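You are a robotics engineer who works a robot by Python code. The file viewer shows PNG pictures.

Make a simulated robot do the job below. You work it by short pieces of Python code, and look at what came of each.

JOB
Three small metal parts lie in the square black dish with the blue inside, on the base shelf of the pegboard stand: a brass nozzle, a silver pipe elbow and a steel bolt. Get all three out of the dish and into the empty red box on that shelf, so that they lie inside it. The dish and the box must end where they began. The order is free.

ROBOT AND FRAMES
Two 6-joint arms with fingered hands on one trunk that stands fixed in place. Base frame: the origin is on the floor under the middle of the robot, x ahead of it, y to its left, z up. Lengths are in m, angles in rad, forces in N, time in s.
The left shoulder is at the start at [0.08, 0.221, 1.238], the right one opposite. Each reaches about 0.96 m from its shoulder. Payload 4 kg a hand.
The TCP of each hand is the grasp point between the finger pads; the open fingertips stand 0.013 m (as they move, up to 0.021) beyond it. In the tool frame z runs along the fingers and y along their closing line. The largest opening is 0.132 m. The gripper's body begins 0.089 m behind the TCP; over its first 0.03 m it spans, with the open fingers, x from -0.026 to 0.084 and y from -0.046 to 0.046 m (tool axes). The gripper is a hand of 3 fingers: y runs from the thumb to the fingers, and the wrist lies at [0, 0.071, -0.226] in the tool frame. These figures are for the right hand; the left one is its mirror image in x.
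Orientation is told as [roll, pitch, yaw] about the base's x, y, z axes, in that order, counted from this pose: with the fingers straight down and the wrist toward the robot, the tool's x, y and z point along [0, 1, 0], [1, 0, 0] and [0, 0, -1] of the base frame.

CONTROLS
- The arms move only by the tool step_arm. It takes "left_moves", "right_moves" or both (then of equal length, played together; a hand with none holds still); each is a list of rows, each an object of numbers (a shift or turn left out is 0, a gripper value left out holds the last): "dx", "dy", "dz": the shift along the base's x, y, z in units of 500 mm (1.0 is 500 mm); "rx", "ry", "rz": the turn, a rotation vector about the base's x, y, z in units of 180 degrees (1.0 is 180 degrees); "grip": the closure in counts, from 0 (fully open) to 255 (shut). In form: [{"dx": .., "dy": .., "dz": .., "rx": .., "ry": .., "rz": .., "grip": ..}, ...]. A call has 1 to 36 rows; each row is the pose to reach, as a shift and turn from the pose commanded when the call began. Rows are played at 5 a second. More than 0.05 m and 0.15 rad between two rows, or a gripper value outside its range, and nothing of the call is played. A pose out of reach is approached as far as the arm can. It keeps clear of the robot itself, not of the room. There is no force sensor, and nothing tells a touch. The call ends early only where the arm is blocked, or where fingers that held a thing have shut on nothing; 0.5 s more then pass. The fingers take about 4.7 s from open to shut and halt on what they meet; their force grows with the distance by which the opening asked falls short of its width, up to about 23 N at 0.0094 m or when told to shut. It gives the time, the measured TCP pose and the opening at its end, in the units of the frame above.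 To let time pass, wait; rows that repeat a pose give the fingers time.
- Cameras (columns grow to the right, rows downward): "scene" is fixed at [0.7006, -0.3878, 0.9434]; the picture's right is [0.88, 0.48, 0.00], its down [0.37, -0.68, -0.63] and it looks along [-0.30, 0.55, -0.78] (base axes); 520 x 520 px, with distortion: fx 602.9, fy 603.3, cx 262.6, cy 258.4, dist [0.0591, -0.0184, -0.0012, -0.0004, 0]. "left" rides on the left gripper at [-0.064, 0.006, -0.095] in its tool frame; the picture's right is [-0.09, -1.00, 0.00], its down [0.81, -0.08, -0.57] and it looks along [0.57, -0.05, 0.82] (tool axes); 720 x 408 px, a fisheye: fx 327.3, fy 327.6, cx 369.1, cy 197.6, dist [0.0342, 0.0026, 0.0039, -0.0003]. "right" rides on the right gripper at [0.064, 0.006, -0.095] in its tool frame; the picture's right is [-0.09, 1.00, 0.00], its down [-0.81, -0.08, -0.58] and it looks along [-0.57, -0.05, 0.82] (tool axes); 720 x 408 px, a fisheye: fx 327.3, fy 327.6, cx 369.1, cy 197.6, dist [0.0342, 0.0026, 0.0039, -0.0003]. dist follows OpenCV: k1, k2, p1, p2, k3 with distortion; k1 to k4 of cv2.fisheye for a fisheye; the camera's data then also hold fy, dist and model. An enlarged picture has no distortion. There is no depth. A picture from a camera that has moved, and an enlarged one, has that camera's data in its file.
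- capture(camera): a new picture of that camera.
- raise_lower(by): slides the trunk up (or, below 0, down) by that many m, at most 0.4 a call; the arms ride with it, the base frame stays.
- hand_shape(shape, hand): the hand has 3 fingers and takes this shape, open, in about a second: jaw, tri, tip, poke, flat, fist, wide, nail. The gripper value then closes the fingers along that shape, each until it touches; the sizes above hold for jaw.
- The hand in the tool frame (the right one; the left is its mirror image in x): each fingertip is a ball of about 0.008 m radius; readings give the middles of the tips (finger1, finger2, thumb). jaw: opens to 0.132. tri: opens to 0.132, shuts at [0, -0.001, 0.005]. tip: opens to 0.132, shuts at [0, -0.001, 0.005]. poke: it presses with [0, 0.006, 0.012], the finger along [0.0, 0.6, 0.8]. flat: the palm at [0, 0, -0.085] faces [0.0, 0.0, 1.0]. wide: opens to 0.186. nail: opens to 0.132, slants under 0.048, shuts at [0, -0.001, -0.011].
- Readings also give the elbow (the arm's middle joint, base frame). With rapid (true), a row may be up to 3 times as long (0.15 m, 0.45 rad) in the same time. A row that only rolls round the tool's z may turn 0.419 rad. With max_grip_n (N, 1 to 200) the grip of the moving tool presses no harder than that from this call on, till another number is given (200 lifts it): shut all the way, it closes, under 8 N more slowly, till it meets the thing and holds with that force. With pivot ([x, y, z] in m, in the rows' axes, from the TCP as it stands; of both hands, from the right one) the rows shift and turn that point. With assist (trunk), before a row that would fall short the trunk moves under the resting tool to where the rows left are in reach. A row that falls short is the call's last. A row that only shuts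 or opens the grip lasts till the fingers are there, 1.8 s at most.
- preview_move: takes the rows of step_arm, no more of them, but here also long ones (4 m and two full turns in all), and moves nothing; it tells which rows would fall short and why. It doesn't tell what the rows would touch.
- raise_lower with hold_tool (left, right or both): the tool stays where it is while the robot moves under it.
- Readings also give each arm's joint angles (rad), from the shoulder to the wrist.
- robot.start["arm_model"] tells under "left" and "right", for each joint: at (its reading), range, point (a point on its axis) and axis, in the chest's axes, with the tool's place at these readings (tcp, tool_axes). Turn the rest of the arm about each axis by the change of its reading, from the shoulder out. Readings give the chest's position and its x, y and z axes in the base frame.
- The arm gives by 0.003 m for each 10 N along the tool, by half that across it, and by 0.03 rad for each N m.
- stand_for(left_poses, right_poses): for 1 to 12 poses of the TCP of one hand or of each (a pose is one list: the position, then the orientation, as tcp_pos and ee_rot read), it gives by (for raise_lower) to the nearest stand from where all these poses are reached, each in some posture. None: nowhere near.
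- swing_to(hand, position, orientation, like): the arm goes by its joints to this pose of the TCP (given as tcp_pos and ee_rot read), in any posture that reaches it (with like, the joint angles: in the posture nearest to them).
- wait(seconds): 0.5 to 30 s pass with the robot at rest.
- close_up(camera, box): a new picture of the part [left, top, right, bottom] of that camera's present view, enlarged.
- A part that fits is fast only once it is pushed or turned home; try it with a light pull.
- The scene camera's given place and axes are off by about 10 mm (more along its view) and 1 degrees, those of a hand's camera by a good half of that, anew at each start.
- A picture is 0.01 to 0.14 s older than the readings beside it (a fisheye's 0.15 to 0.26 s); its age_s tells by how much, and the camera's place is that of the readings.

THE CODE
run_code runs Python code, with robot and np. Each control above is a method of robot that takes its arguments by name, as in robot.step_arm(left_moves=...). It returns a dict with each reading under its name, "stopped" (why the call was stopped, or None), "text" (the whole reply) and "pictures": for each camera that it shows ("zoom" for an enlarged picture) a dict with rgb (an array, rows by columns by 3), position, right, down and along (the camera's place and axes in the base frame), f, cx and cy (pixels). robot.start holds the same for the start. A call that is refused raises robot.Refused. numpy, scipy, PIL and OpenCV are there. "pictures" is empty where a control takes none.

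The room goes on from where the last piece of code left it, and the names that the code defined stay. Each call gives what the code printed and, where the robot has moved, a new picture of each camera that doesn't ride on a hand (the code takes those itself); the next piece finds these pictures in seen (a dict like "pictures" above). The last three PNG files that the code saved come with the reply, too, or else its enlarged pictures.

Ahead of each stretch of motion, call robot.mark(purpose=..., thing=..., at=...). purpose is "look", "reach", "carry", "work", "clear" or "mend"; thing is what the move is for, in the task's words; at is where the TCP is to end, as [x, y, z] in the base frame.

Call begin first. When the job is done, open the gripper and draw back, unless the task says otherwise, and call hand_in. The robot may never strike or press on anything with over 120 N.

Request:
begin()

```text
The code runs in /workdir/runs/start0.
clock: 0.0
left_tcp_pos: [0.4534, 0.1867, 0.5313]
left_ee_rot: [-0.003, 0.001, 0.0]
left_opening: 0.1318
left_shape: jaw
left_fingertips: [[-0.012, 0.0733, 0.0053], [0.012, 0.0744, 0.0049], [0.0005, -0.0752, 0.004]]
left_joint angles: [-0.077, 0.236, 0.0, 1.073, 0.054, -2.004, 0.082]
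left_elbow: [0.202, 0.2115, 0.8833]
right_tcp_pos: [0.3154, -0.1259, 0.4573]
right_ee_rot: [-0.002, 0.003, -0.002]
right_opening: 0.1319
right_shape: jaw
right_fingertips: [[0.0123, 0.0743, 0.0049], [-0.0125, 0.0736, 0.005], [0.0003, -0.075, 0.0041]]
right_joint angles: [-0.302, -0.033, 0.0, 1.173, 0.197, -1.808, 0.283]
right_elbow: [0.1028, -0.2131, 0.8616]
trunk travel left (down, up): [-0.491, 0.349]
chest position: [0.0036, -0.0005, 1.2376]
chest axes: [[1.0, 0.0, -0.0019], [0.0, 1.0, -0.0001], [0.0019, 0.0001, 1.0]]
at 0 s; pictures: scene
```

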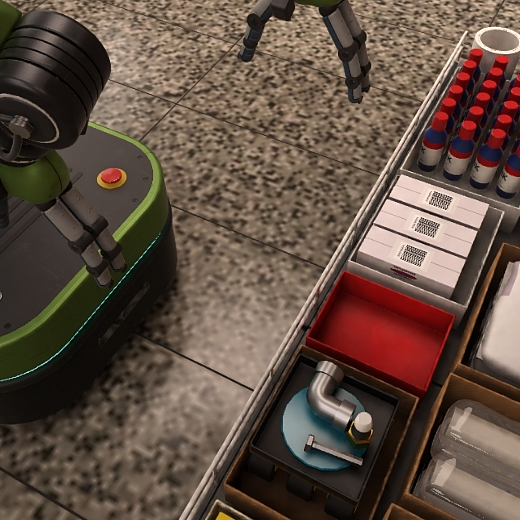

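```python
import json
from PIL import Image
print(robot.start.keys())
print(robot.start['arm_model'])
p=robot.start['pictures']['scene']
print({k:v for k,v in p.items() if k!='rgb'})
z=robot.close_up(camera='scene',box=[240,340,420,520])
print(z['text'])
Z=z['pictures']['zoom'];print({k:v for k,v in Z.items() if k!='rgb'})
Image.fromarray(Z['rgb']).save('z.png')
L=robot.capture(camera='left')['pictures']['left'];R=robot.capture(camera='right')['pictures']['right']
Image.fromarray(L['rgb']).save('l.png');Image.fromarray(R['rgb']).save('r.png')
print({k:v for k,v in R.items() if k!='rgb'})
```

```text
dict_keys(['stopped', 'text', 'clock', 'left_tcp_pos', 'left_ee_rot', 'left_opening', 'left_shape', 'left_fingertips', 'left_joint angles', 'left_elbow', 'right_tcp_pos', 'right_ee_rot', 'right_opening', 'right_shape', 'right_fingertips', 'right_joint angles', 'right_elbow', 'trunk travel left (down, up)', 'chest position', 'chest axes', 'pictures', 'arm_model'])
{'left': {'at': [-0.07749, 0.23544, 0.0, 1.0732, 0.0548, -2.00381, 0.08238], 'range': [[-1.8675, 1.8675], [-1.15192, 2.16421], [0.0, 0.0], [0.03491, 2.56563], [-2.86234, 2.86234], [-2.00713, 2.00713], [-3.00197, 3.00197]], 'point': [[0.0775, 0.2207, 0.1039], [0.0777, 0.2207, 0.0003], [0.104, 0.2187, -0.109], [0.2024, 0.2111, -0.3552], [0.2981, 0.2037, -0.4201], [0.5221, 0.1864, -0.4799], [0.4773, 0.1864, -0.5337]], 'axis': [[-0.0019, -0.0001, 1.0], [-0.0773, -0.997, -0.0002], [0.0, 0.0, 0.0], [-0.0773, -0.997, -0.0002], [-0.9634, 0.0747, 0.2573], [-0.0632, -0.9966, 0.0527], [0.6407, 0.0, 0.7678]], 'slides': [False, False, False, False, False, False, False], 'tcp': [0.452, 0.1864, -0.7057], 'tool_axes': [[-0.0001, 1.0, 0.0], [1.0, 0.0001, 0.0028], [0.0028, 0.0, -1.0]]}, 'right': {'at': [-0.30229, -0.03403, 0.0, 1.17321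, 0.19792, -1.80903, 0.28205], 'range': [[-1.8675, 1.8675], [-1.15192, 2.16421], [0.0, 0.0], [0.03491, 2.56563], [-2.86234, 2.86234], [-2.00713, 2.00713], [-3.00197, 3.00197]], 'point': [[0.0775, -0.221, 0.1039], [0.0777, -0.221, 0.0003], [0.0742, -0.2221, -0.1122], [0.1024, -0.2134, -0.3758], [0.1823, -0.1885, -0.4559], [0.3841, -0.1256, -0.5528], [0.3393, -0.1256, -0.6065]], 'axis': [[0.0019, 0.0001, -1.0], [0.2978, -0.9546, 0.0005], [0.0, 0.0, 0.0], [0.2978, -0.9546, 0.0005], [0.8679, 0.2705, -0.4167], [0.2137, -0.9605, -0.1783], [-0.6406, 0.0, -0.7679]], 'slides': [False, False, False, False, False, False, False], 'tcp': [0.3141, -0.1256, -0.7786], 'tool_axes': [[0.0, 1.0, 0.0], [1.0, 0.0, 0.0029], [0.0029, 0.0, -1.0]]}}
{'position': array([ 0.7006, -0.3878,  0.9434]), 'right': array([0.8792, 0.4765, 0.    ]), 'down': array([ 0.37  , -0.6827, -0.63  ]), 'along': array([-0.3002,  0.5539, -0.7766]), 'f': 602.9, 'cx': 262.6, 'cy': 258.4, 'fy': 603.3, 'dist': array([ 0.0591, -0.0184, -0.0012, -0.0004,  0.    ]), 'model': 'radial', 'age_s': 0.089}
2.90 times; it has an f, cx and cy of its own
{'position': array([ 0.7006, -0.3878,  0.9434]), 'right': array([0.8792, 0.4765, 0.    ]), 'down': array([ 0.37  , -0.6827, -0.63  ]), 'along': array([-0.3002,  0.5539, -0.7766]), 'f': 1748.5, 'cx': 65.4, 'cy': -233.6, 'age_s': 0.089}
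{'position': array([ 0.321 , -0.0612,  0.553 ]), 'right': array([ 0.9959, -0.091 , -0.0026]), 'down': array([-0.0729, -0.8143,  0.5758]), 'along': array([-0.0545, -0.5732, -0.8176]), 'f': 327.3, 'cx': 369.1, 'cy': 197.6, 'fy': 327.6, 'dist': array([ 0.0342,  0.0026,  0.0039, -0.0003]), 'model': 'fisheye', 'age_s': 0.214}
at 0 s; pictures: z.png, l.png, r.png
```

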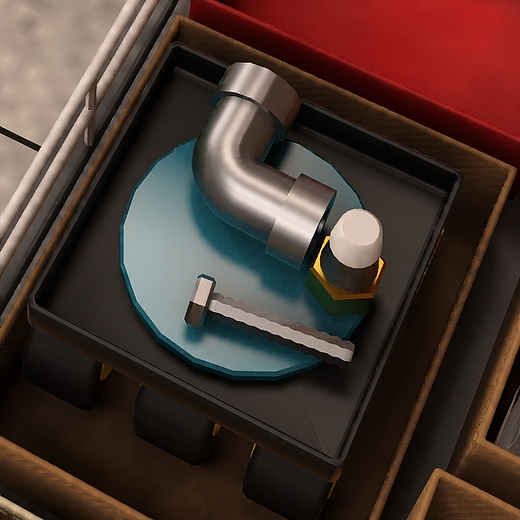

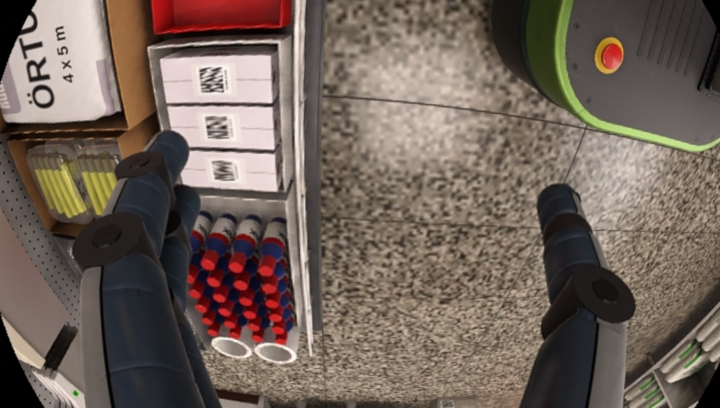

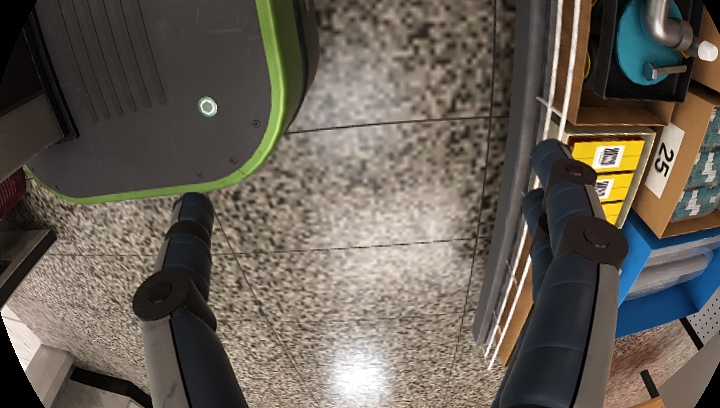

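```python
S0=robot.start['pictures']['scene']
Z0=Z
zr=robot.close_up(camera='right',box=[570,0,720,130])
ZR=zr['pictures']['zoom'];print(zr['text'],{k:v for k,v in ZR.items() if k!='rgb'},ZR['rgb'].shape)
Image.fromarray(ZR['rgb']).save('zr.png')
zl=robot.close_up(camera='left',box=[120,0,340,120])
ZL=zl['pictures']['zoom'];print(zl['text'],{k:v for k,v in ZL.items() if k!='rgb'},ZL['rgb'].shape)
Image.fromarray(ZL['rgb']).save('zl.png')
ZB=robot.close_up(camera='scene',box=[290,240,470,420])['pictures']['zoom']
Image.fromarray(ZB['rgb']).save('zb.png')
```

```text
1.15 times; it has an f, cx and cy of its own {'position': array([ 0.321 , -0.0612,  0.553 ]), 'right': array([ 0.9959, -0.091 , -0.0026]), 'down': array([-0.0729, -0.8143,  0.5758]), 'along': array([-0.0545, -0.5732, -0.8176]), 'f': 377.3, 'cx': -89.3, 'cy': 809.1, 'age_s': 0.214} (720, 720, 3)
2.25 times; it has an f, cx and cy of its own {'position': array([0.4601, 0.1224, 0.6254]), 'right': array([-0.9956, -0.0938,  0.0011]), 'down': array([-0.076 ,  0.8137,  0.5763]), 'along': array([-0.055 ,  0.5736, -0.8172]), 'f': 735.2, 'cx': 786.6, 'cy': 760.3, 'age_s': 0.18} (720, 720, 3)
at 0 s; pictures: zr.png, zl.png, zb.png
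```

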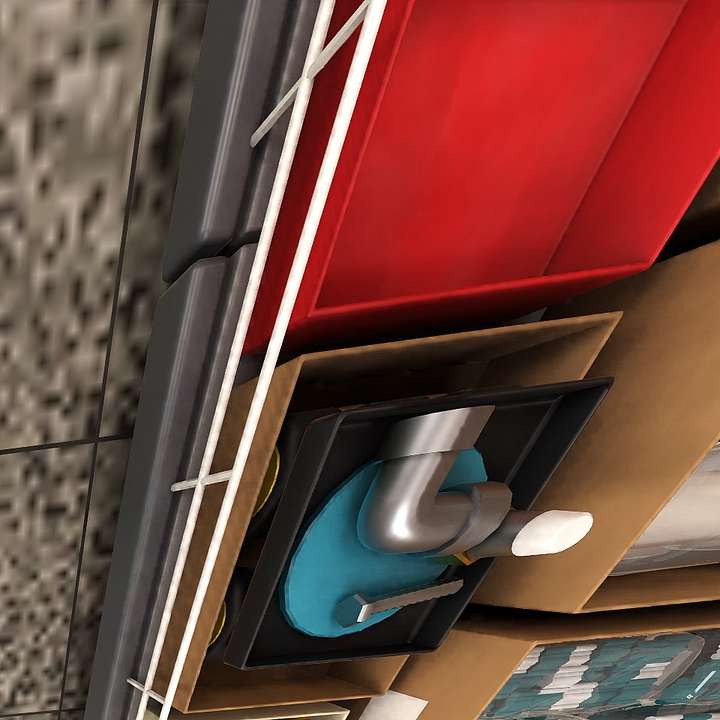

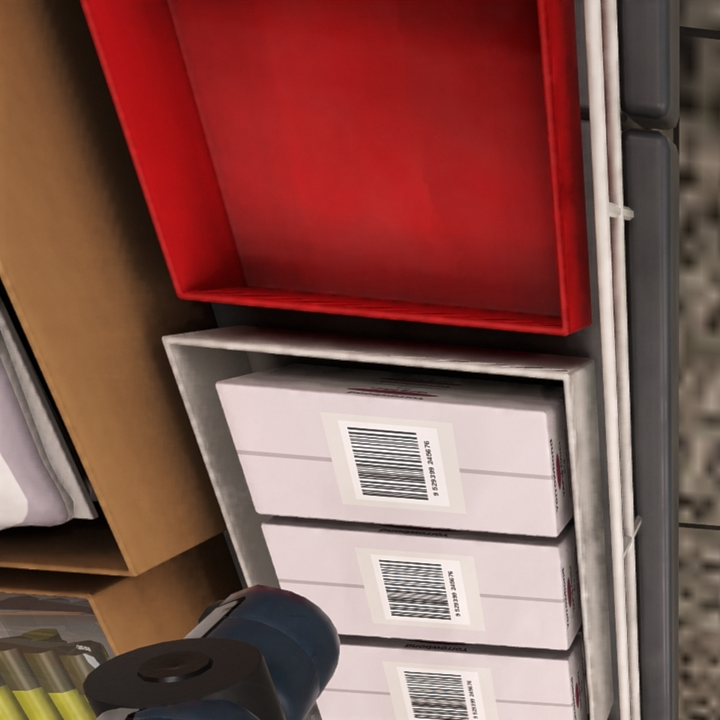

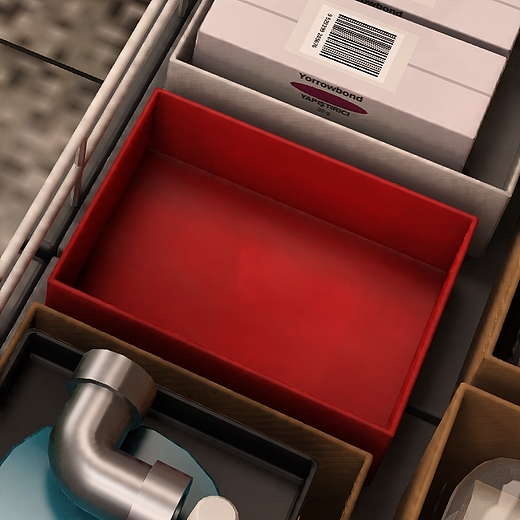

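```python
import cv2
def ray(P,u,v):
    fy=P.get('fy',P['f'])
    if P.get('model')=='fisheye':
        K=np.array([[P['f'],0,P['cx']],[0,fy,P['cy']],[0,0,1]])
        x,y=cv2.fisheye.undistortPoints(np.array([[[u,v]]],float),K,np.array(P['dist']))[0,0]
    elif P.get('model')=='radial':
        K=np.array([[P['f'],0,P['cx']],[0,fy,P['cy']],[0,0,1]])
        x,y=cv2.undistortPoints(np.array([[[u,v]]],float),K,np.array(P['dist']))[0,0]
    else:
        x=(u-P['cx'])/P['f'];y=(v-P['cy'])/fy
    d=x*np.array(P['right'])+y*np.array(P['down'])+np.array(P['along'])
    return np.array(P['position']),d/np.linalg.norm(d)
def tri(*obs):
    A=np.zeros((3,3));b=np.zeros(3);rs=[]
    for P,u,v in obs:
        o,d=ray(P,u,v);M=np.eye(3)-np.outer(d,d);A+=M;b+=M@o;rs.append((o,M))
    X=np.linalg.solve(A,b)
    return X.round(4),[round(float(np.linalg.norm(M@(X-o))),4) for o,M in rs]
def onz(P,u,v,z):
    o,d=ray(P,u,v);return (o+d*(z-o[2])/d[2]).round(4)
def proj(P,X):
    X=np.array(X)-np.array(P['position'])
    c=np.array([X@P['right'],X@P['down'],X@P['along']])
    fy=P.get('fy',P['f']);K=np.array([[P['f'],0,P['cx']],[0,fy,P['cy']],[0,0,1]])
    if P.get('model')=='fisheye':
        return cv2.fisheye.projectPoints(c.reshape(1,1,3),np.zeros(3),np.zeros(3),K,np.array(P['dist']))[0][0,0]
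    if P.get('model')=='radial':
        return cv2.projectPoints(c.reshape(1,1,3),np.zeros(3),np.zeros(3),K,np.array(P['dist']))[0][0,0]
    return np.array([P['cx']+P['f']*c[0]/c[2],P['cy']+fy*c[1]/c[2]])
for n,a,b in [('A',(172,43),(337,409)),('B',(461,173),(612,379)),('C',(338,468),(437,649)),('D',(28,305),(243,668)),('noz top',(357,229),(565,530)),('bolt end',(352,350),(462,586)),('bolt head',(203,292),(362,607)),('card A',(177,16),(299,356)),('card B',(516,167),(622,312))]:
    print(n,tri((Z0,*a),(ZR,*b)))
for n,a,b in [('box nr',(49,281),(309,316)),('box fr',(390,436),(650,266))]:
    print(n,tri((ZB,*a),(ZR,*b)))
for n,a,b in [('box nl',(158,88),(567,333)),('box fl',(477,217),(180,296)),('box floor fl',(447,271),(243,288))]:
    print(n,tri((ZB,*a),(ZL,*b)))
Z1=robot.close_up(camera='scene',box=[295,355,385,445])['pictures']['zoom'];Image.fromarray(Z1['rgb']).resize((1040,1040),Image.LANCZOS).save('z1.png')
Z2=robot.close_up(camera='scene',box=[295,395,385,485])['pictures']['zoom'];Image.fromarray(Z2['rgb']).resize((1040,1040),Image.LANCZOS).save('z2.png')
ZR2=robot.close_up(camera='right',box=[630,0,720,90])['pictures']['zoom'];Image.fromarray(ZR2['rgb']).save('zr2.png')
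```

```text
A (array([ 0.5542, -0.0215,  0.2638]), [0.002, 0.002])
B (array([ 0.6886, -0.0222,  0.266 ]), [0.0032, 0.0032])
C (array([ 0.6904, -0.1558,  0.2656]), [0.0013, 0.0013])
D (array([ 0.557 , -0.1566,  0.2667]), [0.0014, 0.0014])
noz top (array([ 0.6624, -0.0848,  0.3076]), [0.0021, 0.0021])
bolt end (array([ 0.6772, -0.1141,  0.2682]), [0.0028, 0.0028])
bolt head (array([ 0.6163, -0.121 ,  0.2709]), [0.0021, 0.0021])
card A (array([0.544 , 0.0064, 0.2367]), [0.0027, 0.0027])
card B (array([0.7083, 0.0078, 0.2363]), [0.0035, 0.0035])
box nr (array([0.5446, 0.0219, 0.2336]), [0.003, 0.003])
box fr (array([0.7127, 0.0232, 0.2317]), [0.0027, 0.0027])
box nl (array([0.5503, 0.1612, 0.235 ]), [0.0081, 0.0081])
box fl (array([0.7176, 0.1612, 0.2396]), [0.0088, 0.0088])
box floor fl (array([0.7162, 0.1592, 0.1931]), [0.0104, 0.0104])
at 0 s; pictures: z1.png, z2.png, zr2.png
```

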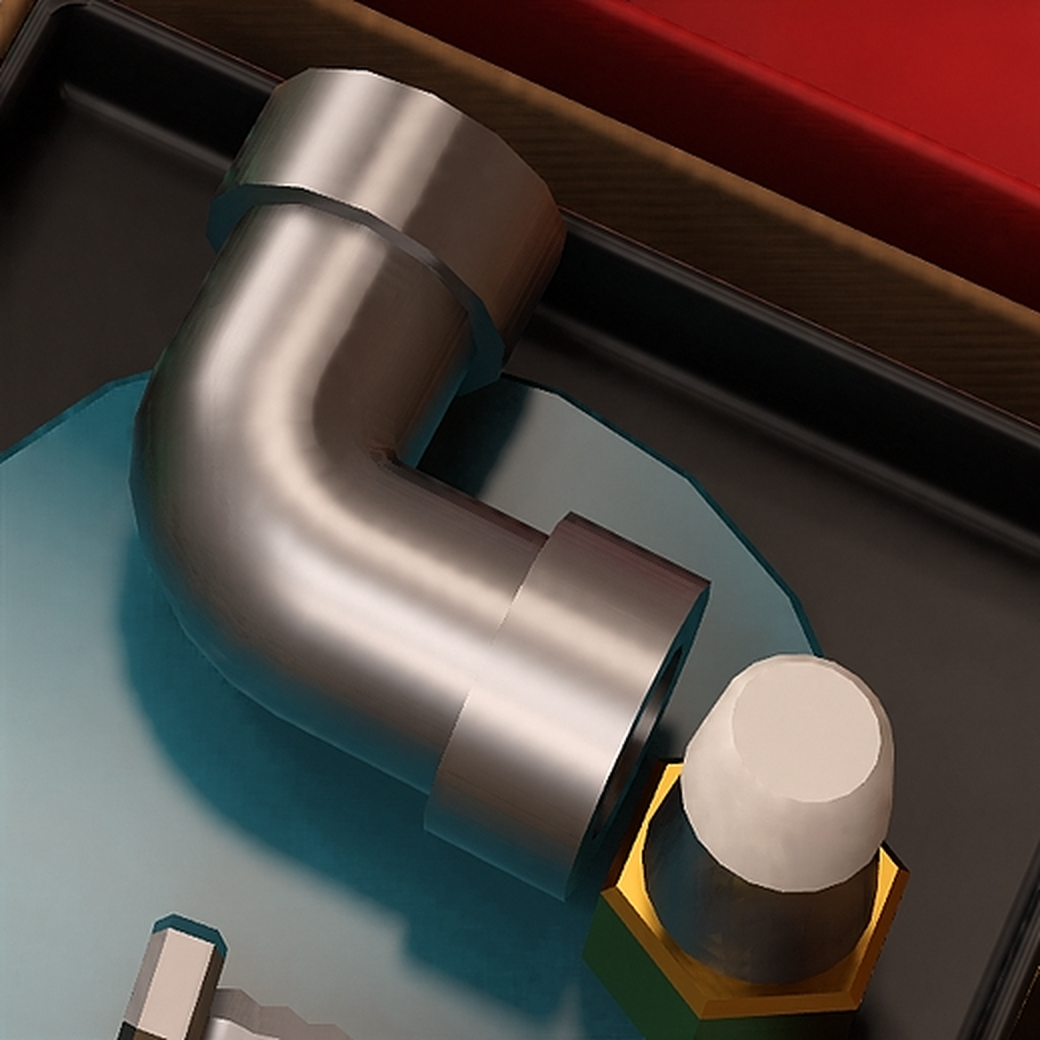

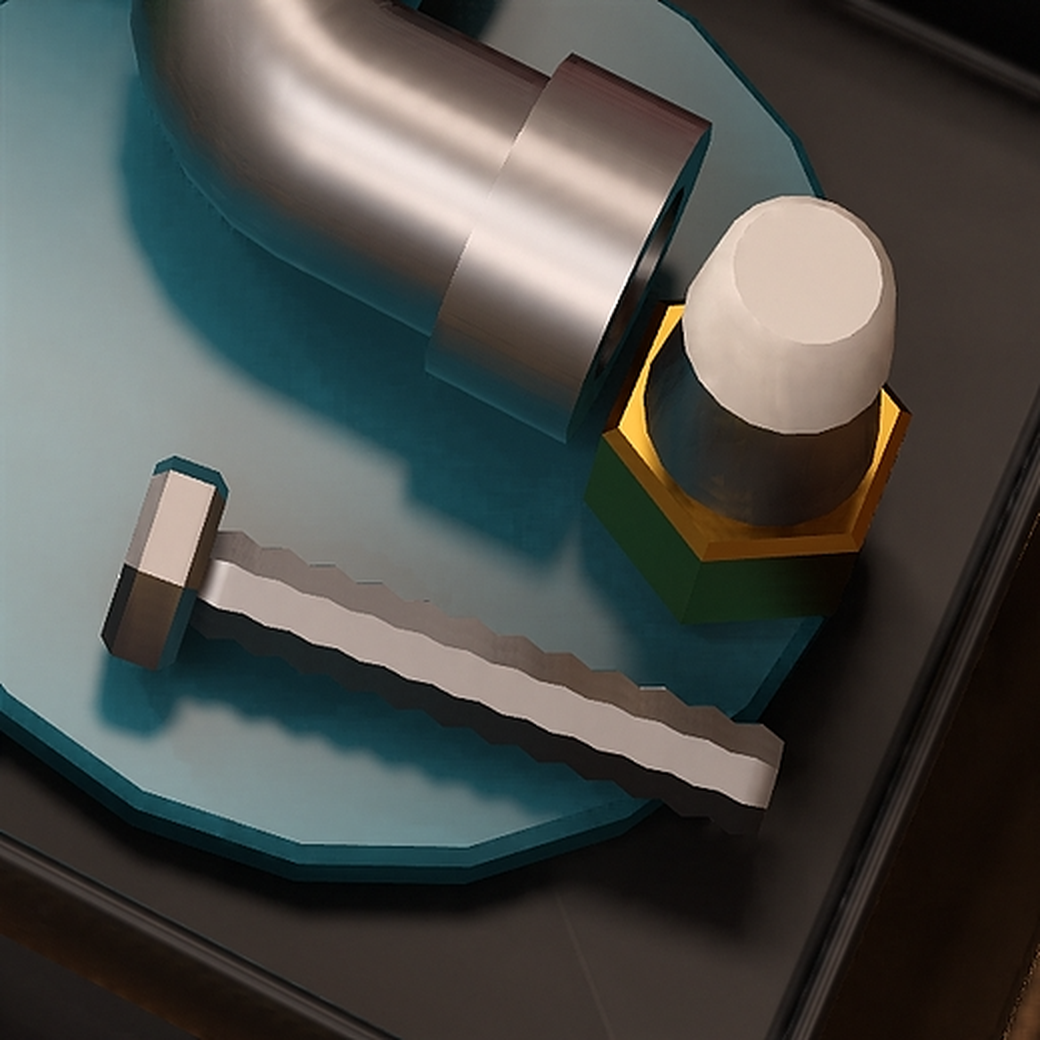

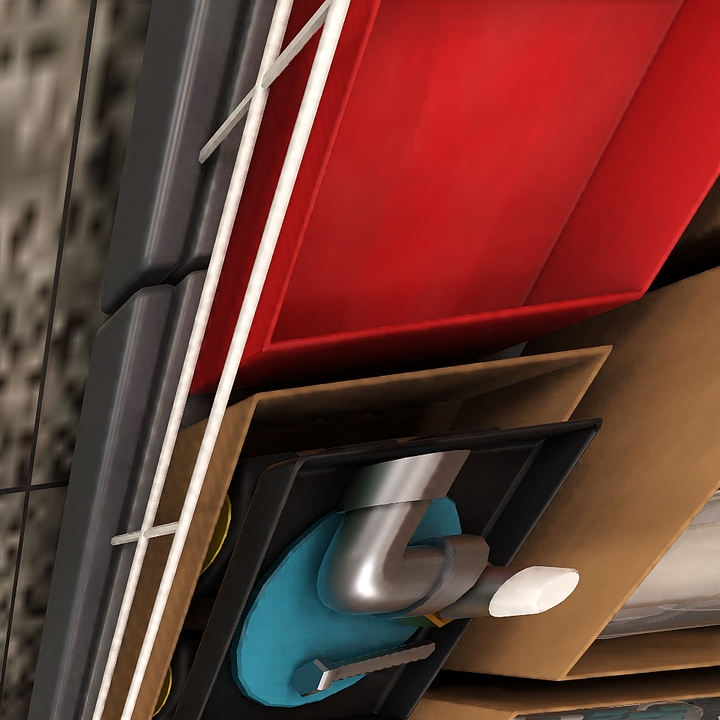

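```python
for yaw in [-np.pi/2,np.pi/2,-2.36,-0.8,0]:
    poses=[[0.662,-0.085,0.28,0,0,yaw],[0.64,-0.12,0.27,0,0,yaw],[0.63,0.09,0.21,0,0,yaw],[0.63,-0.09,0.40,0,0,yaw],[0.63,0.09,0.36,0,0,yaw]]
    print(yaw,robot.stand_for(right_poses=poses)['text'])
a=robot.close_up(camera='left',box=[0,100,200,400])['pictures']['zoom'];Image.fromarray(a['rgb']).save('a.png');ZLa=a
b=robot.close_up(camera='right',box=[560,130,720,408])['pictures']['zoom'];Image.fromarray(b['rgb']).save('b.png');ZRb=b
print({k:v for k,v in a.items() if k in('f','cx','cy')},{k:v for k,v in b.items() if k in('f','cx','cy')})
for uv in [(0,135),(45,235),(80,320)]:
    print(ray(L,*uv),onz(L,*uv,0.25))
for uv in [(680,320),(715,360)]:
    print(ray(R,*uv),onz(R,*uv,0.25))
```

```text
-1.5707963267948966 by: None
1.5707963267948966 by: None
-2.36 by: None
-0.8 by: None
0 by: None
{'f': 271.0, 'cx': 581.1, 'cy': 138.6} {'f': 291.5, 'cx': 94.7, 'cy': 94.7}
(array([0.4601, 0.1224, 0.6254]), array([ 0.85574411,  0.22719633, -0.4648482 ])) [1.1512 0.3059 0.25  ]
(array([0.4601, 0.1224, 0.6254]), array([ 0.77248556,  0.48112756, -0.41446633])) [1.1598 0.5582 0.25  ]
(array([0.4601, 0.1224, 0.6254]), array([ 0.67718957,  0.66679011, -0.3111354 ])) [1.2772 0.9269 0.25  ]
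(array([ 0.321 , -0.0612,  0.553 ]), array([ 0.71862698, -0.63642915, -0.28023774])) [ 1.098  -0.7493  0.25  ]
(array([ 0.321 , -0.0612,  0.553 ]), array([ 0.75518246, -0.63871343, -0.14746049])) [ 1.8727 -1.3736  0.25  ]
at 0 s; pictures: scene, a.png, b.png
```

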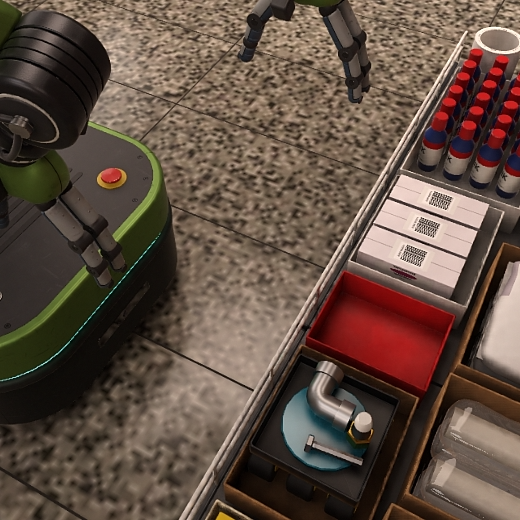

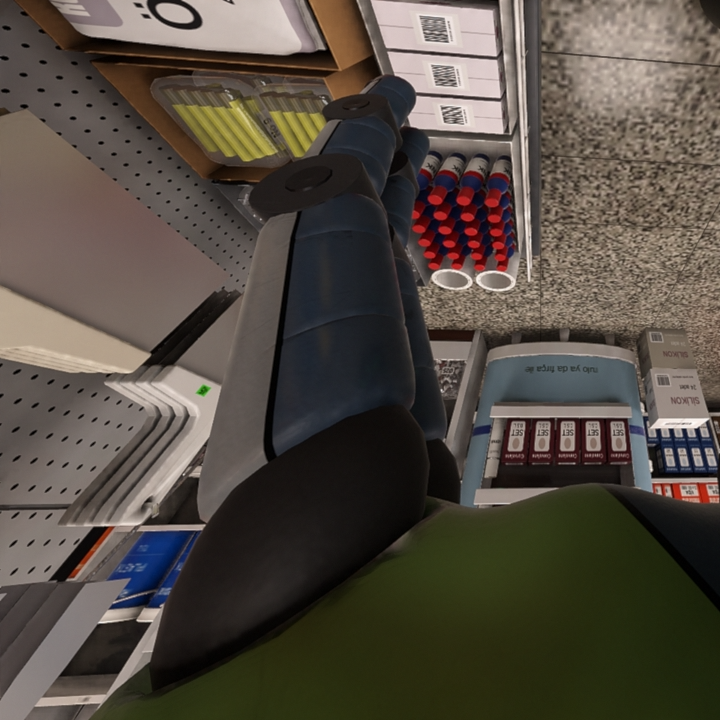

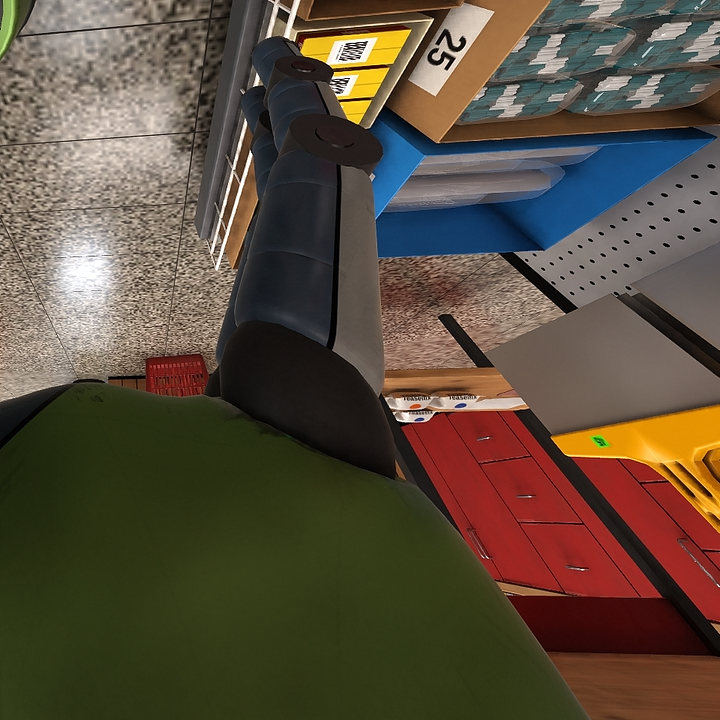

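```python
from scipy.spatial.transform import Rotation as Rot
from scipy.optimize import least_squares
AM=robot.start['arm_model']
R0=np.array([[0,1,0],[1,0,0],[0,0,-1.]]).T
def Rof(rpy): return Rot.from_euler('xyz',rpy).as_matrix()@R0
def rpyof(Rm): return Rot.from_matrix(Rm@R0.T).as_euler('xyz')
def fk(h,q,cz):
    m=AM[h];Rm=np.eye(3);t=np.zeros(3);pts=[]
    for i in range(7):
        p=np.array(m['point'][i]);a=np.array(m['axis'][i],float)
        pts.append(Rm@p+t)
        if np.linalg.norm(a)<.5: continue
        r=Rot.from_rotvec(a/np.linalg.norm(a)*(q[i]-m['at'][i])).as_matrix()
        t=t+Rm@(p-r@p);Rm=Rm@r
    c=np.array([0.003,0,cz])
    return Rm@np.array(m['tcp'])+t+c,Rm@np.array(m['tool_axes']).T,np.array(pts)+c
def ik(h,pos,Rt,cz,q0):
    m=AM[h];idx=[0,1,3,4,5,6];rg=np.array(m['range'])[idx]
    def f(x):
        q=np.zeros(7);q[idx]=x;p,Rm,_=fk(h,q,cz)
        return np.r_[p-pos,0.3*Rot.from_matrix(Rm@Rt.T).as_rotvec()]
    s=least_squares(f,np.clip(np.array(q0)[idx],rg[:,0]+1e-4,rg[:,1]-1e-4),bounds=(rg[:,0],rg[:,1]))
    q=np.zeros(7);q[idx]=s.x
    return q,np.linalg.norm(s.fun)
np.set_printoptions(precision=4,suppress=True,linewidth=160)
for h in ['right','left']:
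  for cz in [0.76,0.85,0.95]:
    for yaw in [-np.pi/2,np.pi/2,0]:
        out=[]
        for pos in [[0.662,-0.085,0.28],[0.63,0.09,0.21],[0.63,0.0,0.36]]:
            q0=np.array(AM[h]['at'])
            for y in np.linspace(0,yaw,4):
                q0,e=ik(h,np.array(pos),Rof([0,0,y]),cz,q0)
            out.append((q0.round(2).tolist(),round(e,3)))
        print(h,cz,round(yaw,2),*out)
for yaw in [-np.pi/2,np.pi/2,0]:
    for pos in [[0.662,-0.085,0.28],[0.63,0.09,0.21],[0.63,0.0,0.36]]:
        print(yaw,pos,robot.stand_for(right_poses=[pos+[0,0,yaw]])['text'],robot.stand_for(left_poses=[pos+[0,0,yaw]])['text'])
```

```text
right 0.76 -1.57 ([-0.11, 1.16, 0.0, 0.03, 0.73, -1.34, 1.45], np.float64(0.065)) ([-0.41, 1.07, 0.0, 0.03, 0.79, -1.01, 1.58], np.float64(0.03)) ([-0.26, 1.27, 0.0, 0.03, 0.71, -1.39, 1.68], np.float64(0.098))
right 0.76 1.57 ([-0.34, 1.17, 0.0, 0.03, -0.65, -1.58, -1.11], np.float64(0.04)) ([-0.61, 1.01, 0.0, 0.21, -0.56, -1.62, -0.88], np.float64(0.018)) ([-0.49, 1.28, 0.0, 0.03, -0.61, -1.78, -1.07], np.float64(0.057))
right 0.76 0 ([-0.21, 1.19, 0.0, 0.03, 0.14, -1.92, 0.21], np.float64(0.004)) ([-0.47, 1.03, 0.0, 0.21, 0.3, -1.8, 0.45], np.float64(0.035)) ([-0.35, 1.28, 0.0, 0.03, 0.24, -2.01, 0.38], np.float64(0.032))
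right 0.85 -1.57 ([-0.11, 1.03, 0.0, 0.03, 0.78, -1.18, 1.33], np.float64(0.032)) ([-0.41, 0.86, 0.0, 0.21, 0.82, -0.93, 1.52], np.float64(0.007)) ([-0.26, 1.14, 0.0, 0.03, 0.74, -1.24, 1.56], np.float64(0.073))
right 0.85 1.57 ([-0.34, 1.04, 0.0, 0.03, -0.66, -1.42, -1.01], np.float64(0.009)) ([-0.6, 0.9, 0.0, 0.21, -0.56, -1.46, -0.8], np.float64(0.054)) ([-0.49, 1.15, 0.0, 0.03, -0.6, -1.63, -0.98], np.float64(0.034))
right 0.85 0 ([-0.21, 0.99, 0.0, 0.21, 0.14, -1.84, 0.2], np.float64(0.023)) ([-0.47, 0.92, 0.0, 0.21, 0.3, -1.63, 0.41], np.float64(0.07)) ([-0.34, 1.06, 0.0, 0.27, 0.24, -2.01, 0.37], np.float64(0.009))
right 0.95 -1.57 ([-0.11, 0.81, 0.0, 0.21, 0.81, -1.08, 1.27], np.float64(0.012)) ([-0.42, 0.74, 0.0, 0.21, 0.93, -0.77, 1.36], np.float64(0.061)) ([-0.26, 0.99, 0.0, 0.03, 0.81, -1.06, 1.41], np.float64(0.035))
right 0.95 1.57 ([-0.34, 0.83, 0.0, 0.21, -0.67, -1.31, -0.97], np.float64(0.033)) ([-0.6, 0.79, 0.0, 0.21, -0.57, -1.29, -0.72], np.float64(0.102)) ([-0.49, 0.92, 0.0, 0.24, -0.6, -1.55, -0.95], np.float64(0.0))
right 0.95 0 ([-0.21, 0.87, 0.0, 0.21, 0.13, -1.64, 0.18], np.float64(0.064)) ([-0.47, 0.8, 0.0, 0.21, 0.29, -1.44, 0.36], np.float64(0.117)) ([-0.34, 0.96, 0.0, 0.21, 0.22, -1.78, 0.32], np.float64(0.025))
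left 0.76 -1.57 ([-0.57, 1.11, 0.0, 0.21, -0.57, -1.7, -0.96], np.float64(0.013)) ([-0.35, 0.6, 0.0, 0.98, -0.67, -1.8, -1.3], np.float64(0.0)) ([-0.49, 1.28, 0.0, 0.03, -0.61, -1.78, -1.07], np.float64(0.057))
left 0.76 1.57 ([-0.38, 1.18, 0.0, 0.03, 0.74, -1.12, 1.65], np.float64(0.034)) ([-0.11, 0.48, 0.0, 1.16, 0.69, -1.56, 1.7], np.float64(0.0)) ([-0.26, 1.27, 0.0, 0.03, 0.71, -1.39, 1.68], np.float64(0.098))
left 0.76 0 ([-0.44, 1.13, 0.0, 0.21, 0.3, -1.9, 0.45], np.float64(0.034)) ([-0.21, 0.89, 0.0, 0.42, 0.15, -2.01, 0.22], np.float64(0.004)) ([-0.35, 1.28, 0.0, 0.03, 0.24, -2.01, 0.38], np.float64(0.032))
left 0.85 -1.57 ([-0.57, 1.0, 0.0, 0.21, -0.57, -1.55, -0.88], np.float64(0.042)) ([-0.35, 0.75, 0.0, 0.42, -0.65, -1.48, -1.05], np.float64(0.0)) ([-0.49, 1.15, 0.0, 0.03, -0.6, -1.63, -0.98], np.float64(0.034))
left 0.85 1.57 ([-0.38, 1.05, 0.0, 0.03, 0.81, -0.97, 1.52], np.float64(0.002)) ([-0.11, 0.92, 0.0, 0.03, 0.82, -1.09, 1.23], np.float64(0.023)) ([-0.26, 1.14, 0.0, 0.03, 0.74, -1.24, 1.56], np.float64(0.073))
left 0.85 0 ([-0.44, 1.01, 0.0, 0.21, 0.28, -1.74, 0.41], np.float64(0.062)) ([-0.21, 0.88, 0.0, 0.21, 0.14, -1.72, 0.19], np.float64(0.029)) ([-0.34, 1.06, 0.0, 0.27, 0.24, -2.01, 0.37], np.float64(0.009))
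left 0.95 -1.57 ([-0.57, 0.88, 0.0, 0.21, -0.57, -1.38, -0.8], np.float64(0.084)) ([-0.35, 0.73, 0.0, 0.21, -0.69, -1.21, -0.89], np.float64(0.049)) ([-0.49, 0.93, 0.0, 0.23, -0.6, -1.54, -0.95], np.float64(0.0))
left 0.95 1.57 ([-0.39, 0.84, 0.0, 0.21, 0.85, -0.88, 1.45], np.float64(0.041)) ([-0.11, 0.71, 0.0, 0.21, 0.86, -0.98, 1.16], np.float64(0.03)) ([-0.26, 0.99, 0.0, 0.03, 0.81, -1.06, 1.41], np.float64(0.035))
left 0.95 0 ([-0.44, 0.89, 0.0, 0.21, 0.28, -1.56, 0.37], np.float64(0.101)) ([-0.21, 0.77, 0.0, 0.21, 0.13, -1.52, 0.16], np.float64(0.078)) ([-0.34, 0.96, 0.0, 0.21, 0.22, -1.78, 0.32], np.float64(0.025))
-1.5707963267948966 [0.662, -0.085, 0.28] by: -0.4 by: None
-1.5707963267948966 [0.63, 0.09, 0.21] by: None by: None
-1.5707963267948966 [0.63, 0.0, 0.36] by: -0.4 by: -0.4
1.5707963267948966 [0.662, -0.085, 0.28] by: None by: None
1.5707963267948966 [0.63, 0.09, 0.21] by: None by: -0.4
1.5707963267948966 [0.63, 0.0, 0.36] by: -0.4 by: -0.4
0 [0.662, -0.085, 0.28] by: None by: None
0 [0.63, 0.09, 0.21] by: None by: None
0 [0.63, 0.0, 0.36] by: None by: None
at 0 s; pictures: scene
```

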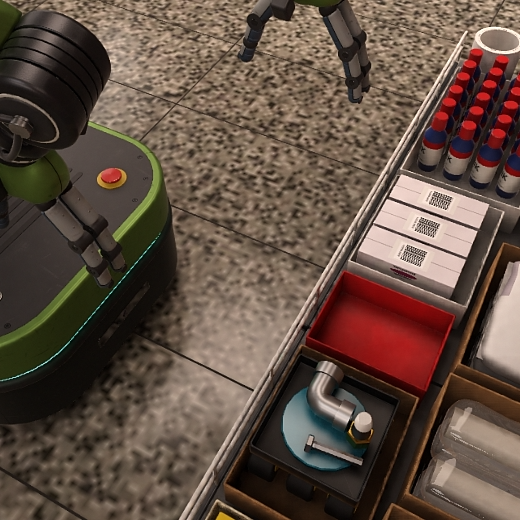

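```python
def ik(h,pos,Rt,cz,q0):
    m=AM[h];idx=[0,1,3,4,5,6];rg=np.array(m['range'])[idx].copy();rg[2,0]=0.25
    def f(x):
        q=np.zeros(7);q[idx]=x;p,Rm,_=fk(h,q,cz)
        return np.r_[p-pos,0.3*Rot.from_matrix(Rm@Rt.T).as_rotvec()]
    s=least_squares(f,np.clip(np.array(q0)[idx],rg[:,0]+1e-4,rg[:,1]-1e-4),bounds=(rg[:,0],rg[:,1]))
    q=np.zeros(7);q[idx]=s.x
    return q,float(np.linalg.norm(s.fun))
for h in ['right']:
  for cz in [0.76,0.80,0.84]:
    for yaw in [-2.36,-np.pi/2,-0.8,np.pi/2]:
        out=[]
        for pos in [[0.662,-0.085,0.28],[0.62,0.08,0.205],[0.63,0.0,0.36]]:
            q0=np.array(AM[h]['at'])
            for y in np.linspace(0,yaw,4):
                q0[3]=1.0
                q0,e=ik(h,np.array(pos),Rof([0,0,y]),cz,q0)
            out.append((q0.round(2).tolist(),round(e,3)))
        print(h,cz,round(yaw,2),*out)
print('holding tools')
for h in ['left','right']:
    for cz in [1.2,1.1,1.0,0.9,0.78]:
        print(h,cz,ik(h,np.array(robot.start[h+'_tcp_pos']),Rof([0,0,0]),cz,AM[h]['at']))
# base top
print(tri((S0,112,176),(L,612,55)))
print(onz(R,303,40,0.28),onz(R,225,185,0.28),onz(L,528,10,0.28),onz(L,590,128,0.28))
```

```text
right 0.76 -2.36 ([-0.16, 0.46, 0.0, 1.41, 0.4, -1.29, 2.53], 0.0) ([-0.47, 0.48, 0.0, 1.16, 0.24, -0.98, 2.77], 0.0) ([-0.33, 0.49, 0.0, 1.59, 0.29, -1.45, 2.75], 0.0)
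right 0.76 -1.57 ([-0.11, 0.6, 0.0, 1.18, 0.7, -1.66, 1.79], 0.0) ([-0.4, 0.61, 0.0, 0.95, 0.66, -1.3, 1.88], 0.0) ([-0.27, 0.6, 0.0, 1.41, 0.68, -1.75, 2.06], 0.0)
right 0.76 -0.8 ([-0.13, 0.79, 0.0, 0.83, 0.61, -2.01, 1.09], 0.001) ([-0.4, 0.93, 0.0, 0.34, 0.64, -1.57, 1.1], 0.0) ([-0.29, 0.81, 0.0, 0.98, 0.7, -2.01, 1.37], 0.035)
right 0.76 1.57 ([-0.34, 0.71, 0.0, 0.99, -0.69, -1.89, -1.39], 0.0) ([-0.6, 0.98, 0.0, 0.25, -0.56, -1.64, -0.89], 0.01) ([-0.48, 0.8, 0.0, 0.99, -0.7, -2.01, -1.37], 0.034)
right 0.8 -2.36 ([-0.16, 0.44, 0.0, 1.32, 0.41, -1.19, 2.48], 0.0) ([-0.47, 0.49, 0.0, 1.02, 0.26, -0.86, 2.73], 0.0) ([-0.33, 0.46, 0.0, 1.53, 0.29, -1.35, 2.72], 0.0)
right 0.8 -1.57 ([-0.11, 0.59, 0.0, 1.08, 0.69, -1.57, 1.72], 0.0) ([-0.4, 0.64, 0.0, 0.77, 0.69, -1.19, 1.78], 0.0) ([-0.27, 0.57, 0.0, 1.34, 0.67, -1.67, 1.99], 0.0)
right 0.8 -0.8 ([-0.13, 0.81, 0.0, 0.68, 0.58, -1.9, 1.01], 0.0) ([-0.4, 0.92, 0.0, 0.25, 0.65, -1.46, 1.03], 0.014) ([-0.28, 0.75, 0.0, 1.0, 0.68, -2.01, 1.31], 0.013)
right 0.8 1.57 ([-0.34, 0.71, 0.0, 0.86, -0.67, -1.79, -1.31], 0.0) ([-0.6, 0.93, 0.0, 0.25, -0.56, -1.57, -0.85], 0.025) ([-0.48, 0.75, 0.0, 1.0, -0.69, -2.01, -1.32], 0.012)
right 0.84 -2.36 ([-0.16, 0.44, 0.0, 1.21, 0.44, -1.09, 2.43], 0.0) ([-0.47, 0.53, 0.0, 0.84, 0.3, -0.72, 2.67], 0.0) ([-0.33, 0.43, 0.0, 1.46, 0.3, -1.25, 2.69], 0.0)
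right 0.84 -1.57 ([-0.11, 0.6, 0.0, 0.94, 0.7, -1.48, 1.64], 0.0) ([-0.4, 0.74, 0.0, 0.46, 0.76, -1.03, 1.63], 0.0) ([-0.27, 0.55, 0.0, 1.26, 0.67, -1.59, 1.93], 0.0)
right 0.84 -0.8 ([-0.13, 0.91, 0.0, 0.37, 0.55, -1.72, 0.89], 0.0) ([-0.41, 0.87, 0.0, 0.25, 0.65, -1.39, 0.99], 0.032) ([-0.28, 0.73, 0.0, 0.95, 0.66, -1.97, 1.25], 0.0)
right 0.84 1.57 ([-0.34, 0.75, 0.0, 0.67, -0.65, -1.67, -1.22], 0.0) ([-0.6, 0.88, 0.0, 0.25, -0.56, -1.5, -0.82], 0.042) ([-0.49, 0.73, 0.0, 0.95, -0.66, -1.97, -1.26], 0.0)
holding tools
left 1.2 (array([-0.0797,  0.2114,  0.    ,  1.1455,  0.0574, -2.0071,  0.0893]), 0.03196897182935215)
left 1.1 (array([-0.0892,  0.0451,  0.    ,  1.5202,  0.0677, -2.0071,  0.1164]), 0.1107249603870005)
left 1.0 (array([-0.0997, -0.1255,  0.    ,  1.901 ,  0.0794, -2.0071,  0.1456]), 0.17641396379718938)
left 0.9 (array([-0.1111, -0.2491,  0.    ,  2.2025,  0.0922, -2.0071,  0.1756]), 0.23518322425689528)
left 0.78 (array([-0.1265, -0.3605,  0.    ,  2.5   ,  0.1088, -2.0071,  0.2137]), 0.30232690513155236)
right 1.2 (array([-0.3023, -0.0875,  0.    ,  1.3465,  0.2062, -1.9292,  0.3075]), 7.836965739994973e-08)
right 1.1 (array([-0.3419, -0.2367,  0.    ,  1.7135,  0.2395, -2.0071,  0.4031]), 0.05090741982610433)
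right 1.0 (array([-0.4071, -0.3982,  0.    ,  2.0599,  0.2775, -2.0071,  0.5237]), 0.10935799647346565)
right 0.9 (array([-0.4893, -0.5409,  0.    ,  2.3732,  0.315 , -2.0071,  0.6608]), 0.16088083450255924)
right 0.78 (array([-0.5735, -0.5842,  0.    ,  2.5656,  0.3609, -2.0071,  0.808 ]), 0.22232824574503726)
(array([0.1454, 0.1309, 0.2615]), [0.0047, 0.0047])
[ 0.2636 -0.092   0.28  ] [ 0.1528 -0.2229  0.28  ] [0.2936 0.11   0.28  ] [0.1623 0.2285 0.28  ]
at 0 s; pictures: none, as the robot has not moved
```

```python
last=robot.start
def pose(h): return np.array(last[h+'_tcp_pos']),Rof(last[h+'_ee_rot'])
def rows_from(h,plist,Rlist,glist=None):
    p0,Rm0=pose(h);rows=[]
    for i,(p,Rm) in enumerate(zip(plist,Rlist)):
        d=(np.array(p)-p0)/0.5;r=Rot.from_matrix(Rm@Rm0.T).as_rotvec()/np.pi
        row=dict(dx=d[0],dy=d[1],dz=d[2],rx=r[0],ry=r[1],rz=r[2]);row={k:float(v) for k,v in row.items()}
        if glist is not None and glist[i] is not None: row['grip']=float(glist[i])
        rows.append(row)
    return rows
def ease(n,a=0.25):
    t=(np.arange(n)+0.5)/n;v=np.minimum(1,np.minimum(t,1-t)/a);s=np.cumsum(v);return s/s[-1]
def slerp(Ra,Rb,s): return Rot.from_rotvec(Rot.from_matrix(Rb@Ra.T).as_rotvec()*s).as_matrix()@Ra
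def check(h,pl,Rl,cz):
    q=np.array(last[h+'_joint angles'])
    for p,Rm in zip(pl,Rl):
        q,e=ik(h,np.array(p),Rm,cz,q);print(h,np.array(p).round(3),q.round(2),round(e,4),fk(h,q,cz)[2][[3,5]].round(2).tolist())
n=22;s=ease(n,0.2)
pr,Rr=pose('right');pl_,Rl_=pose('left')
tr=np.array([0.47,-0.12,0.83]);tl=np.array([0.40,0.24,0.73])
PR=[pr+(tr-pr)*np.array([x,x,x**1.8]) for x in s];RR=[slerp(Rr,Rof([0,0,-2.356]),x) for x in s]
PL=[pl_+(tl-pl_)*np.array([x**2.5,x,x**2.5]) for x in s];RL=[slerp(Rl_,Rof([0,0,1.9]),x) for x in s]
check('right',PR,RR,1.2376);check('left',PL,RL,1.2376)
rr=rows_from('right',PR,RR,[135*x for x in s]);lr=rows_from('left',PL,RL)
print(robot.preview_move(left_moves=lr,right_moves=rr)['text'])
print(tri((Z0,437,468),(ZR,535,643)))
```

```text
right [ 0.316 -0.126  0.457] [-0.3  -0.03  0.    1.16  0.21 -1.81  0.29] 0.0 [[0.11, -0.21, 0.86], [0.39, -0.13, 0.68]]
right [ 0.319 -0.126  0.458] [-0.29 -0.03  0.    1.16  0.23 -1.8   0.33] 0.0 [[0.11, -0.21, 0.86], [0.39, -0.13, 0.68]]
right [ 0.324 -0.126  0.46 ] [-0.27 -0.02  0.    1.16  0.26 -1.79  0.38] 0.0 [[0.11, -0.21, 0.86], [0.4, -0.13, 0.68]]
right [ 0.331 -0.125  0.464] [-0.24 -0.02  0.    1.17  0.31 -1.78  0.45] 0.0 [[0.11, -0.21, 0.86], [0.4, -0.14, 0.69]]
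right [ 0.34  -0.125  0.471] [-0.21 -0.02  0.    1.2   0.37 -1.78  0.55] 0.0 [[0.11, -0.21, 0.86], [0.41, -0.15, 0.7]]
right [ 0.349 -0.125  0.481] [-0.19 -0.02  0.    1.24  0.43 -1.77  0.66] 0.0 [[0.11, -0.22, 0.86], [0.41, -0.16, 0.71]]
right [ 0.358 -0.124  0.493] [-0.16 -0.04  0.    1.29  0.49 -1.76  0.77] 0.0 [[0.11, -0.22, 0.86], [0.41, -0.17, 0.72]]
right [ 0.366 -0.124  0.508] [-0.14 -0.05  0.    1.35  0.55 -1.74  0.89] 0.0 [[0.1, -0.22, 0.86], [0.42, -0.17, 0.73]]
right [ 0.375 -0.124  0.525] [-0.12 -0.06  0.    1.41  0.59 -1.73  1.02] 0.0 [[0.1, -0.22, 0.86], [0.42, -0.18, 0.75]]
right [ 0.384 -0.123  0.543] [-0.11 -0.08  0.    1.49  0.64 -1.71  1.15] 0.0 [[0.09, -0.22, 0.86], [0.42, -0.18, 0.77]]
right [ 0.393 -0.123  0.564] [-0.1  -0.09  0.    1.56  0.67 -1.68  1.28] 0.0 [[0.09, -0.22, 0.86], [0.42, -0.19, 0.79]]
right [ 0.401 -0.123  0.587] [-0.09 -0.1   0.    1.64  0.69 -1.66  1.42] 0.0 [[0.08, -0.22, 0.86], [0.42, -0.19, 0.81]]
right [ 0.41  -0.122  0.612] [-0.08 -0.11  0.    1.72  0.7  -1.63  1.57] 0.0 [[0.08, -0.22, 0.86], [0.42, -0.19, 0.84]]
right [ 0.419 -0.122  0.639] [-0.08 -0.12  0.    1.8   0.7  -1.6   1.72] 0.0 [[0.08, -0.22, 0.86], [0.42, -0.19, 0.86]]
right [ 0.428 -0.122  0.667] [-0.09 -0.11  0.    1.89  0.68 -1.58  1.88] 0.0 [[0.08, -0.22, 0.86], [0.42, -0.19, 0.89]]
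right [ 0.437 -0.121  0.698] [-0.09 -0.1   0.    1.96  0.64 -1.57  2.04] 0.0 [[0.08, -0.22, 0.86], [0.42, -0.19, 0.92]]
right [ 0.445 -0.121  0.73 ] [-0.1  -0.08  0.    2.04  0.59 -1.57  2.2 ] 0.0 [[0.09, -0.22, 0.86], [0.42, -0.19, 0.96]]
right [ 0.454 -0.121  0.764] [-0.12 -0.05  0.    2.11  0.53 -1.58  2.37] 0.0 [[0.1, -0.22, 0.86], [0.42, -0.18, 0.99]]
right [ 0.461 -0.12   0.792] [-0.13 -0.01  0.    2.16  0.48 -1.61  2.5 ] 0.0 [[0.11, -0.22, 0.86], [0.42, -0.18, 1.02]]
right [ 0.466 -0.12   0.813] [-0.14  0.02  0.    2.19  0.43 -1.64  2.59] 0.0 [[0.13, -0.21, 0.86], [0.42, -0.17, 1.04]]
right [ 0.469 -0.12   0.826] [-0.15  0.04  0.    2.21  0.4  -1.66  2.65] 0.0 [[0.13, -0.21, 0.86], [0.42, -0.17, 1.05]]
right [ 0.47 -0.12  0.83] [-0.15  0.05  0.    2.22  0.39 -1.67  2.67] 0.0 [[0.14, -0.21, 0.87], [0.42, -0.17, 1.06]]
left [0.453 0.187 0.531] [-0.07  0.23  0.    1.07  0.06 -2.01  0.09] 0.0 [[0.2, 0.21, 0.88], [0.52, 0.19, 0.76]]
left [0.453 0.188 0.531] [-0.06  0.23  0.    1.07  0.08 -2.    0.12] 0.0 [[0.2, 0.21, 0.88], [0.52, 0.19, 0.76]]
left [0.453 0.19  0.531] [-0.05  0.23  0.    1.08  0.12 -2.    0.17] 0.0 [[0.2, 0.21, 0.88], [0.52, 0.2, 0.76]]
left [0.453 0.192 0.532] [-0.03  0.22  0.    1.09  0.16 -2.    0.24] 0.0 [[0.2, 0.22, 0.88], [0.52, 0.21, 0.76]]
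left [0.453 0.195 0.533] [-0.01  0.21  0.    1.11  0.22 -1.99  0.33] 0.0 [[0.2, 0.22, 0.88], [0.52, 0.22, 0.76]]
left [0.452 0.198 0.536] [ 0.01  0.2   0.    1.13  0.28 -1.98  0.42] 0.0 [[0.19, 0.22, 0.88], [0.52, 0.23, 0.76]]
left [0.451 0.201 0.539] [ 0.04  0.19  0.    1.16  0.33 -1.97  0.51] 0.0 [[0.19, 0.22, 0.88], [0.51, 0.24, 0.76]]
left [0.45  0.204 0.544] [ 0.06  0.17  0.    1.2   0.38 -1.96  0.6 ] 0.0 [[0.18, 0.23, 0.87], [0.51, 0.25, 0.77]]
left [0.448 0.207 0.55 ] [ 0.08  0.14  0.    1.25  0.44 -1.95  0.7 ] 0.0 [[0.17, 0.23, 0.87], [0.5, 0.26, 0.78]]
left [0.446 0.21  0.557] [ 0.1   0.12  0.    1.31  0.48 -1.94  0.79] 0.0 [[0.16, 0.23, 0.87], [0.49, 0.26, 0.78]]
left [0.444 0.213 0.566] [ 0.12  0.09  0.    1.37  0.53 -1.93  0.89] 0.0 [[0.15, 0.23, 0.87], [0.49, 0.27, 0.79]]
left [0.441 0.216 0.577] [ 0.15  0.06  0.    1.44  0.57 -1.91  0.99] 0.0 [[0.14, 0.23, 0.87], [0.48, 0.28, 0.8]]
left [0.438 0.219 0.59 ] [ 0.16  0.03  0.    1.51  0.61 -1.9   1.09] 0.0 [[0.13, 0.23, 0.86], [0.47, 0.28, 0.82]]
left [0.434 0.222 0.604] [ 0.18 -0.    0.    1.59  0.64 -1.88  1.2 ] 0.0 [[0.12, 0.23, 0.86], [0.45, 0.29, 0.83]]
left [0.429 0.225 0.621] [ 0.2  -0.03  0.    1.67  0.67 -1.87  1.31] 0.0 [[0.11, 0.23, 0.86], [0.44, 0.3, 0.85]]
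left [0.424 0.228 0.639] [ 0.22 -0.07  0.    1.76  0.69 -1.86  1.41] 0.0 [[0.09, 0.22, 0.86], [0.43, 0.3, 0.86]]
left [0.419 0.231 0.66 ] [ 0.24 -0.1   0.    1.85  0.71 -1.85  1.53] 0.0 [[0.08, 0.22, 0.86], [0.42, 0.3, 0.89]]
left [0.413 0.235 0.683] [ 0.26 -0.12  0.    1.94  0.72 -1.84  1.64] 0.0 [[0.07, 0.22, 0.86], [0.4, 0.3, 0.91]]
left [0.407 0.237 0.702] [ 0.27 -0.14  0.    2.02  0.73 -1.83  1.73] 0.0 [[0.07, 0.22, 0.86], [0.39, 0.31, 0.93]]
left [0.403 0.239 0.717] [ 0.28 -0.15  0.    2.07  0.73 -1.83  1.8 ] 0.0 [[0.06, 0.22, 0.86], [0.38, 0.31, 0.94]]
left [0.401 0.24  0.727] [ 0.28 -0.16  0.    2.11  0.73 -1.84  1.85] 0.0 [[0.06, 0.21, 0.86], [0.38, 0.31, 0.95]]
left [0.4  0.24 0.73] [ 0.28 -0.16  0.    2.12  0.73 -1.84  1.86] 0.0 [[0.06, 0.21, 0.86], [0.38, 0.31, 0.96]]
every row is in reach
left fingertips at the last pose, as now bent (base frame): [[0.387, 0.314, 0.725], [0.365, 0.306, 0.725], [0.424, 0.169, 0.726]]
right fingertips at the last pose, as now bent (base frame): [[0.426, -0.181, 0.827], [0.409, -0.164, 0.827], [0.523, -0.067, 0.827]]
(array([ 0.7217, -0.1485,  0.2897]), [0.0029, 0.0029])
at 0 s; pictures: scene
```

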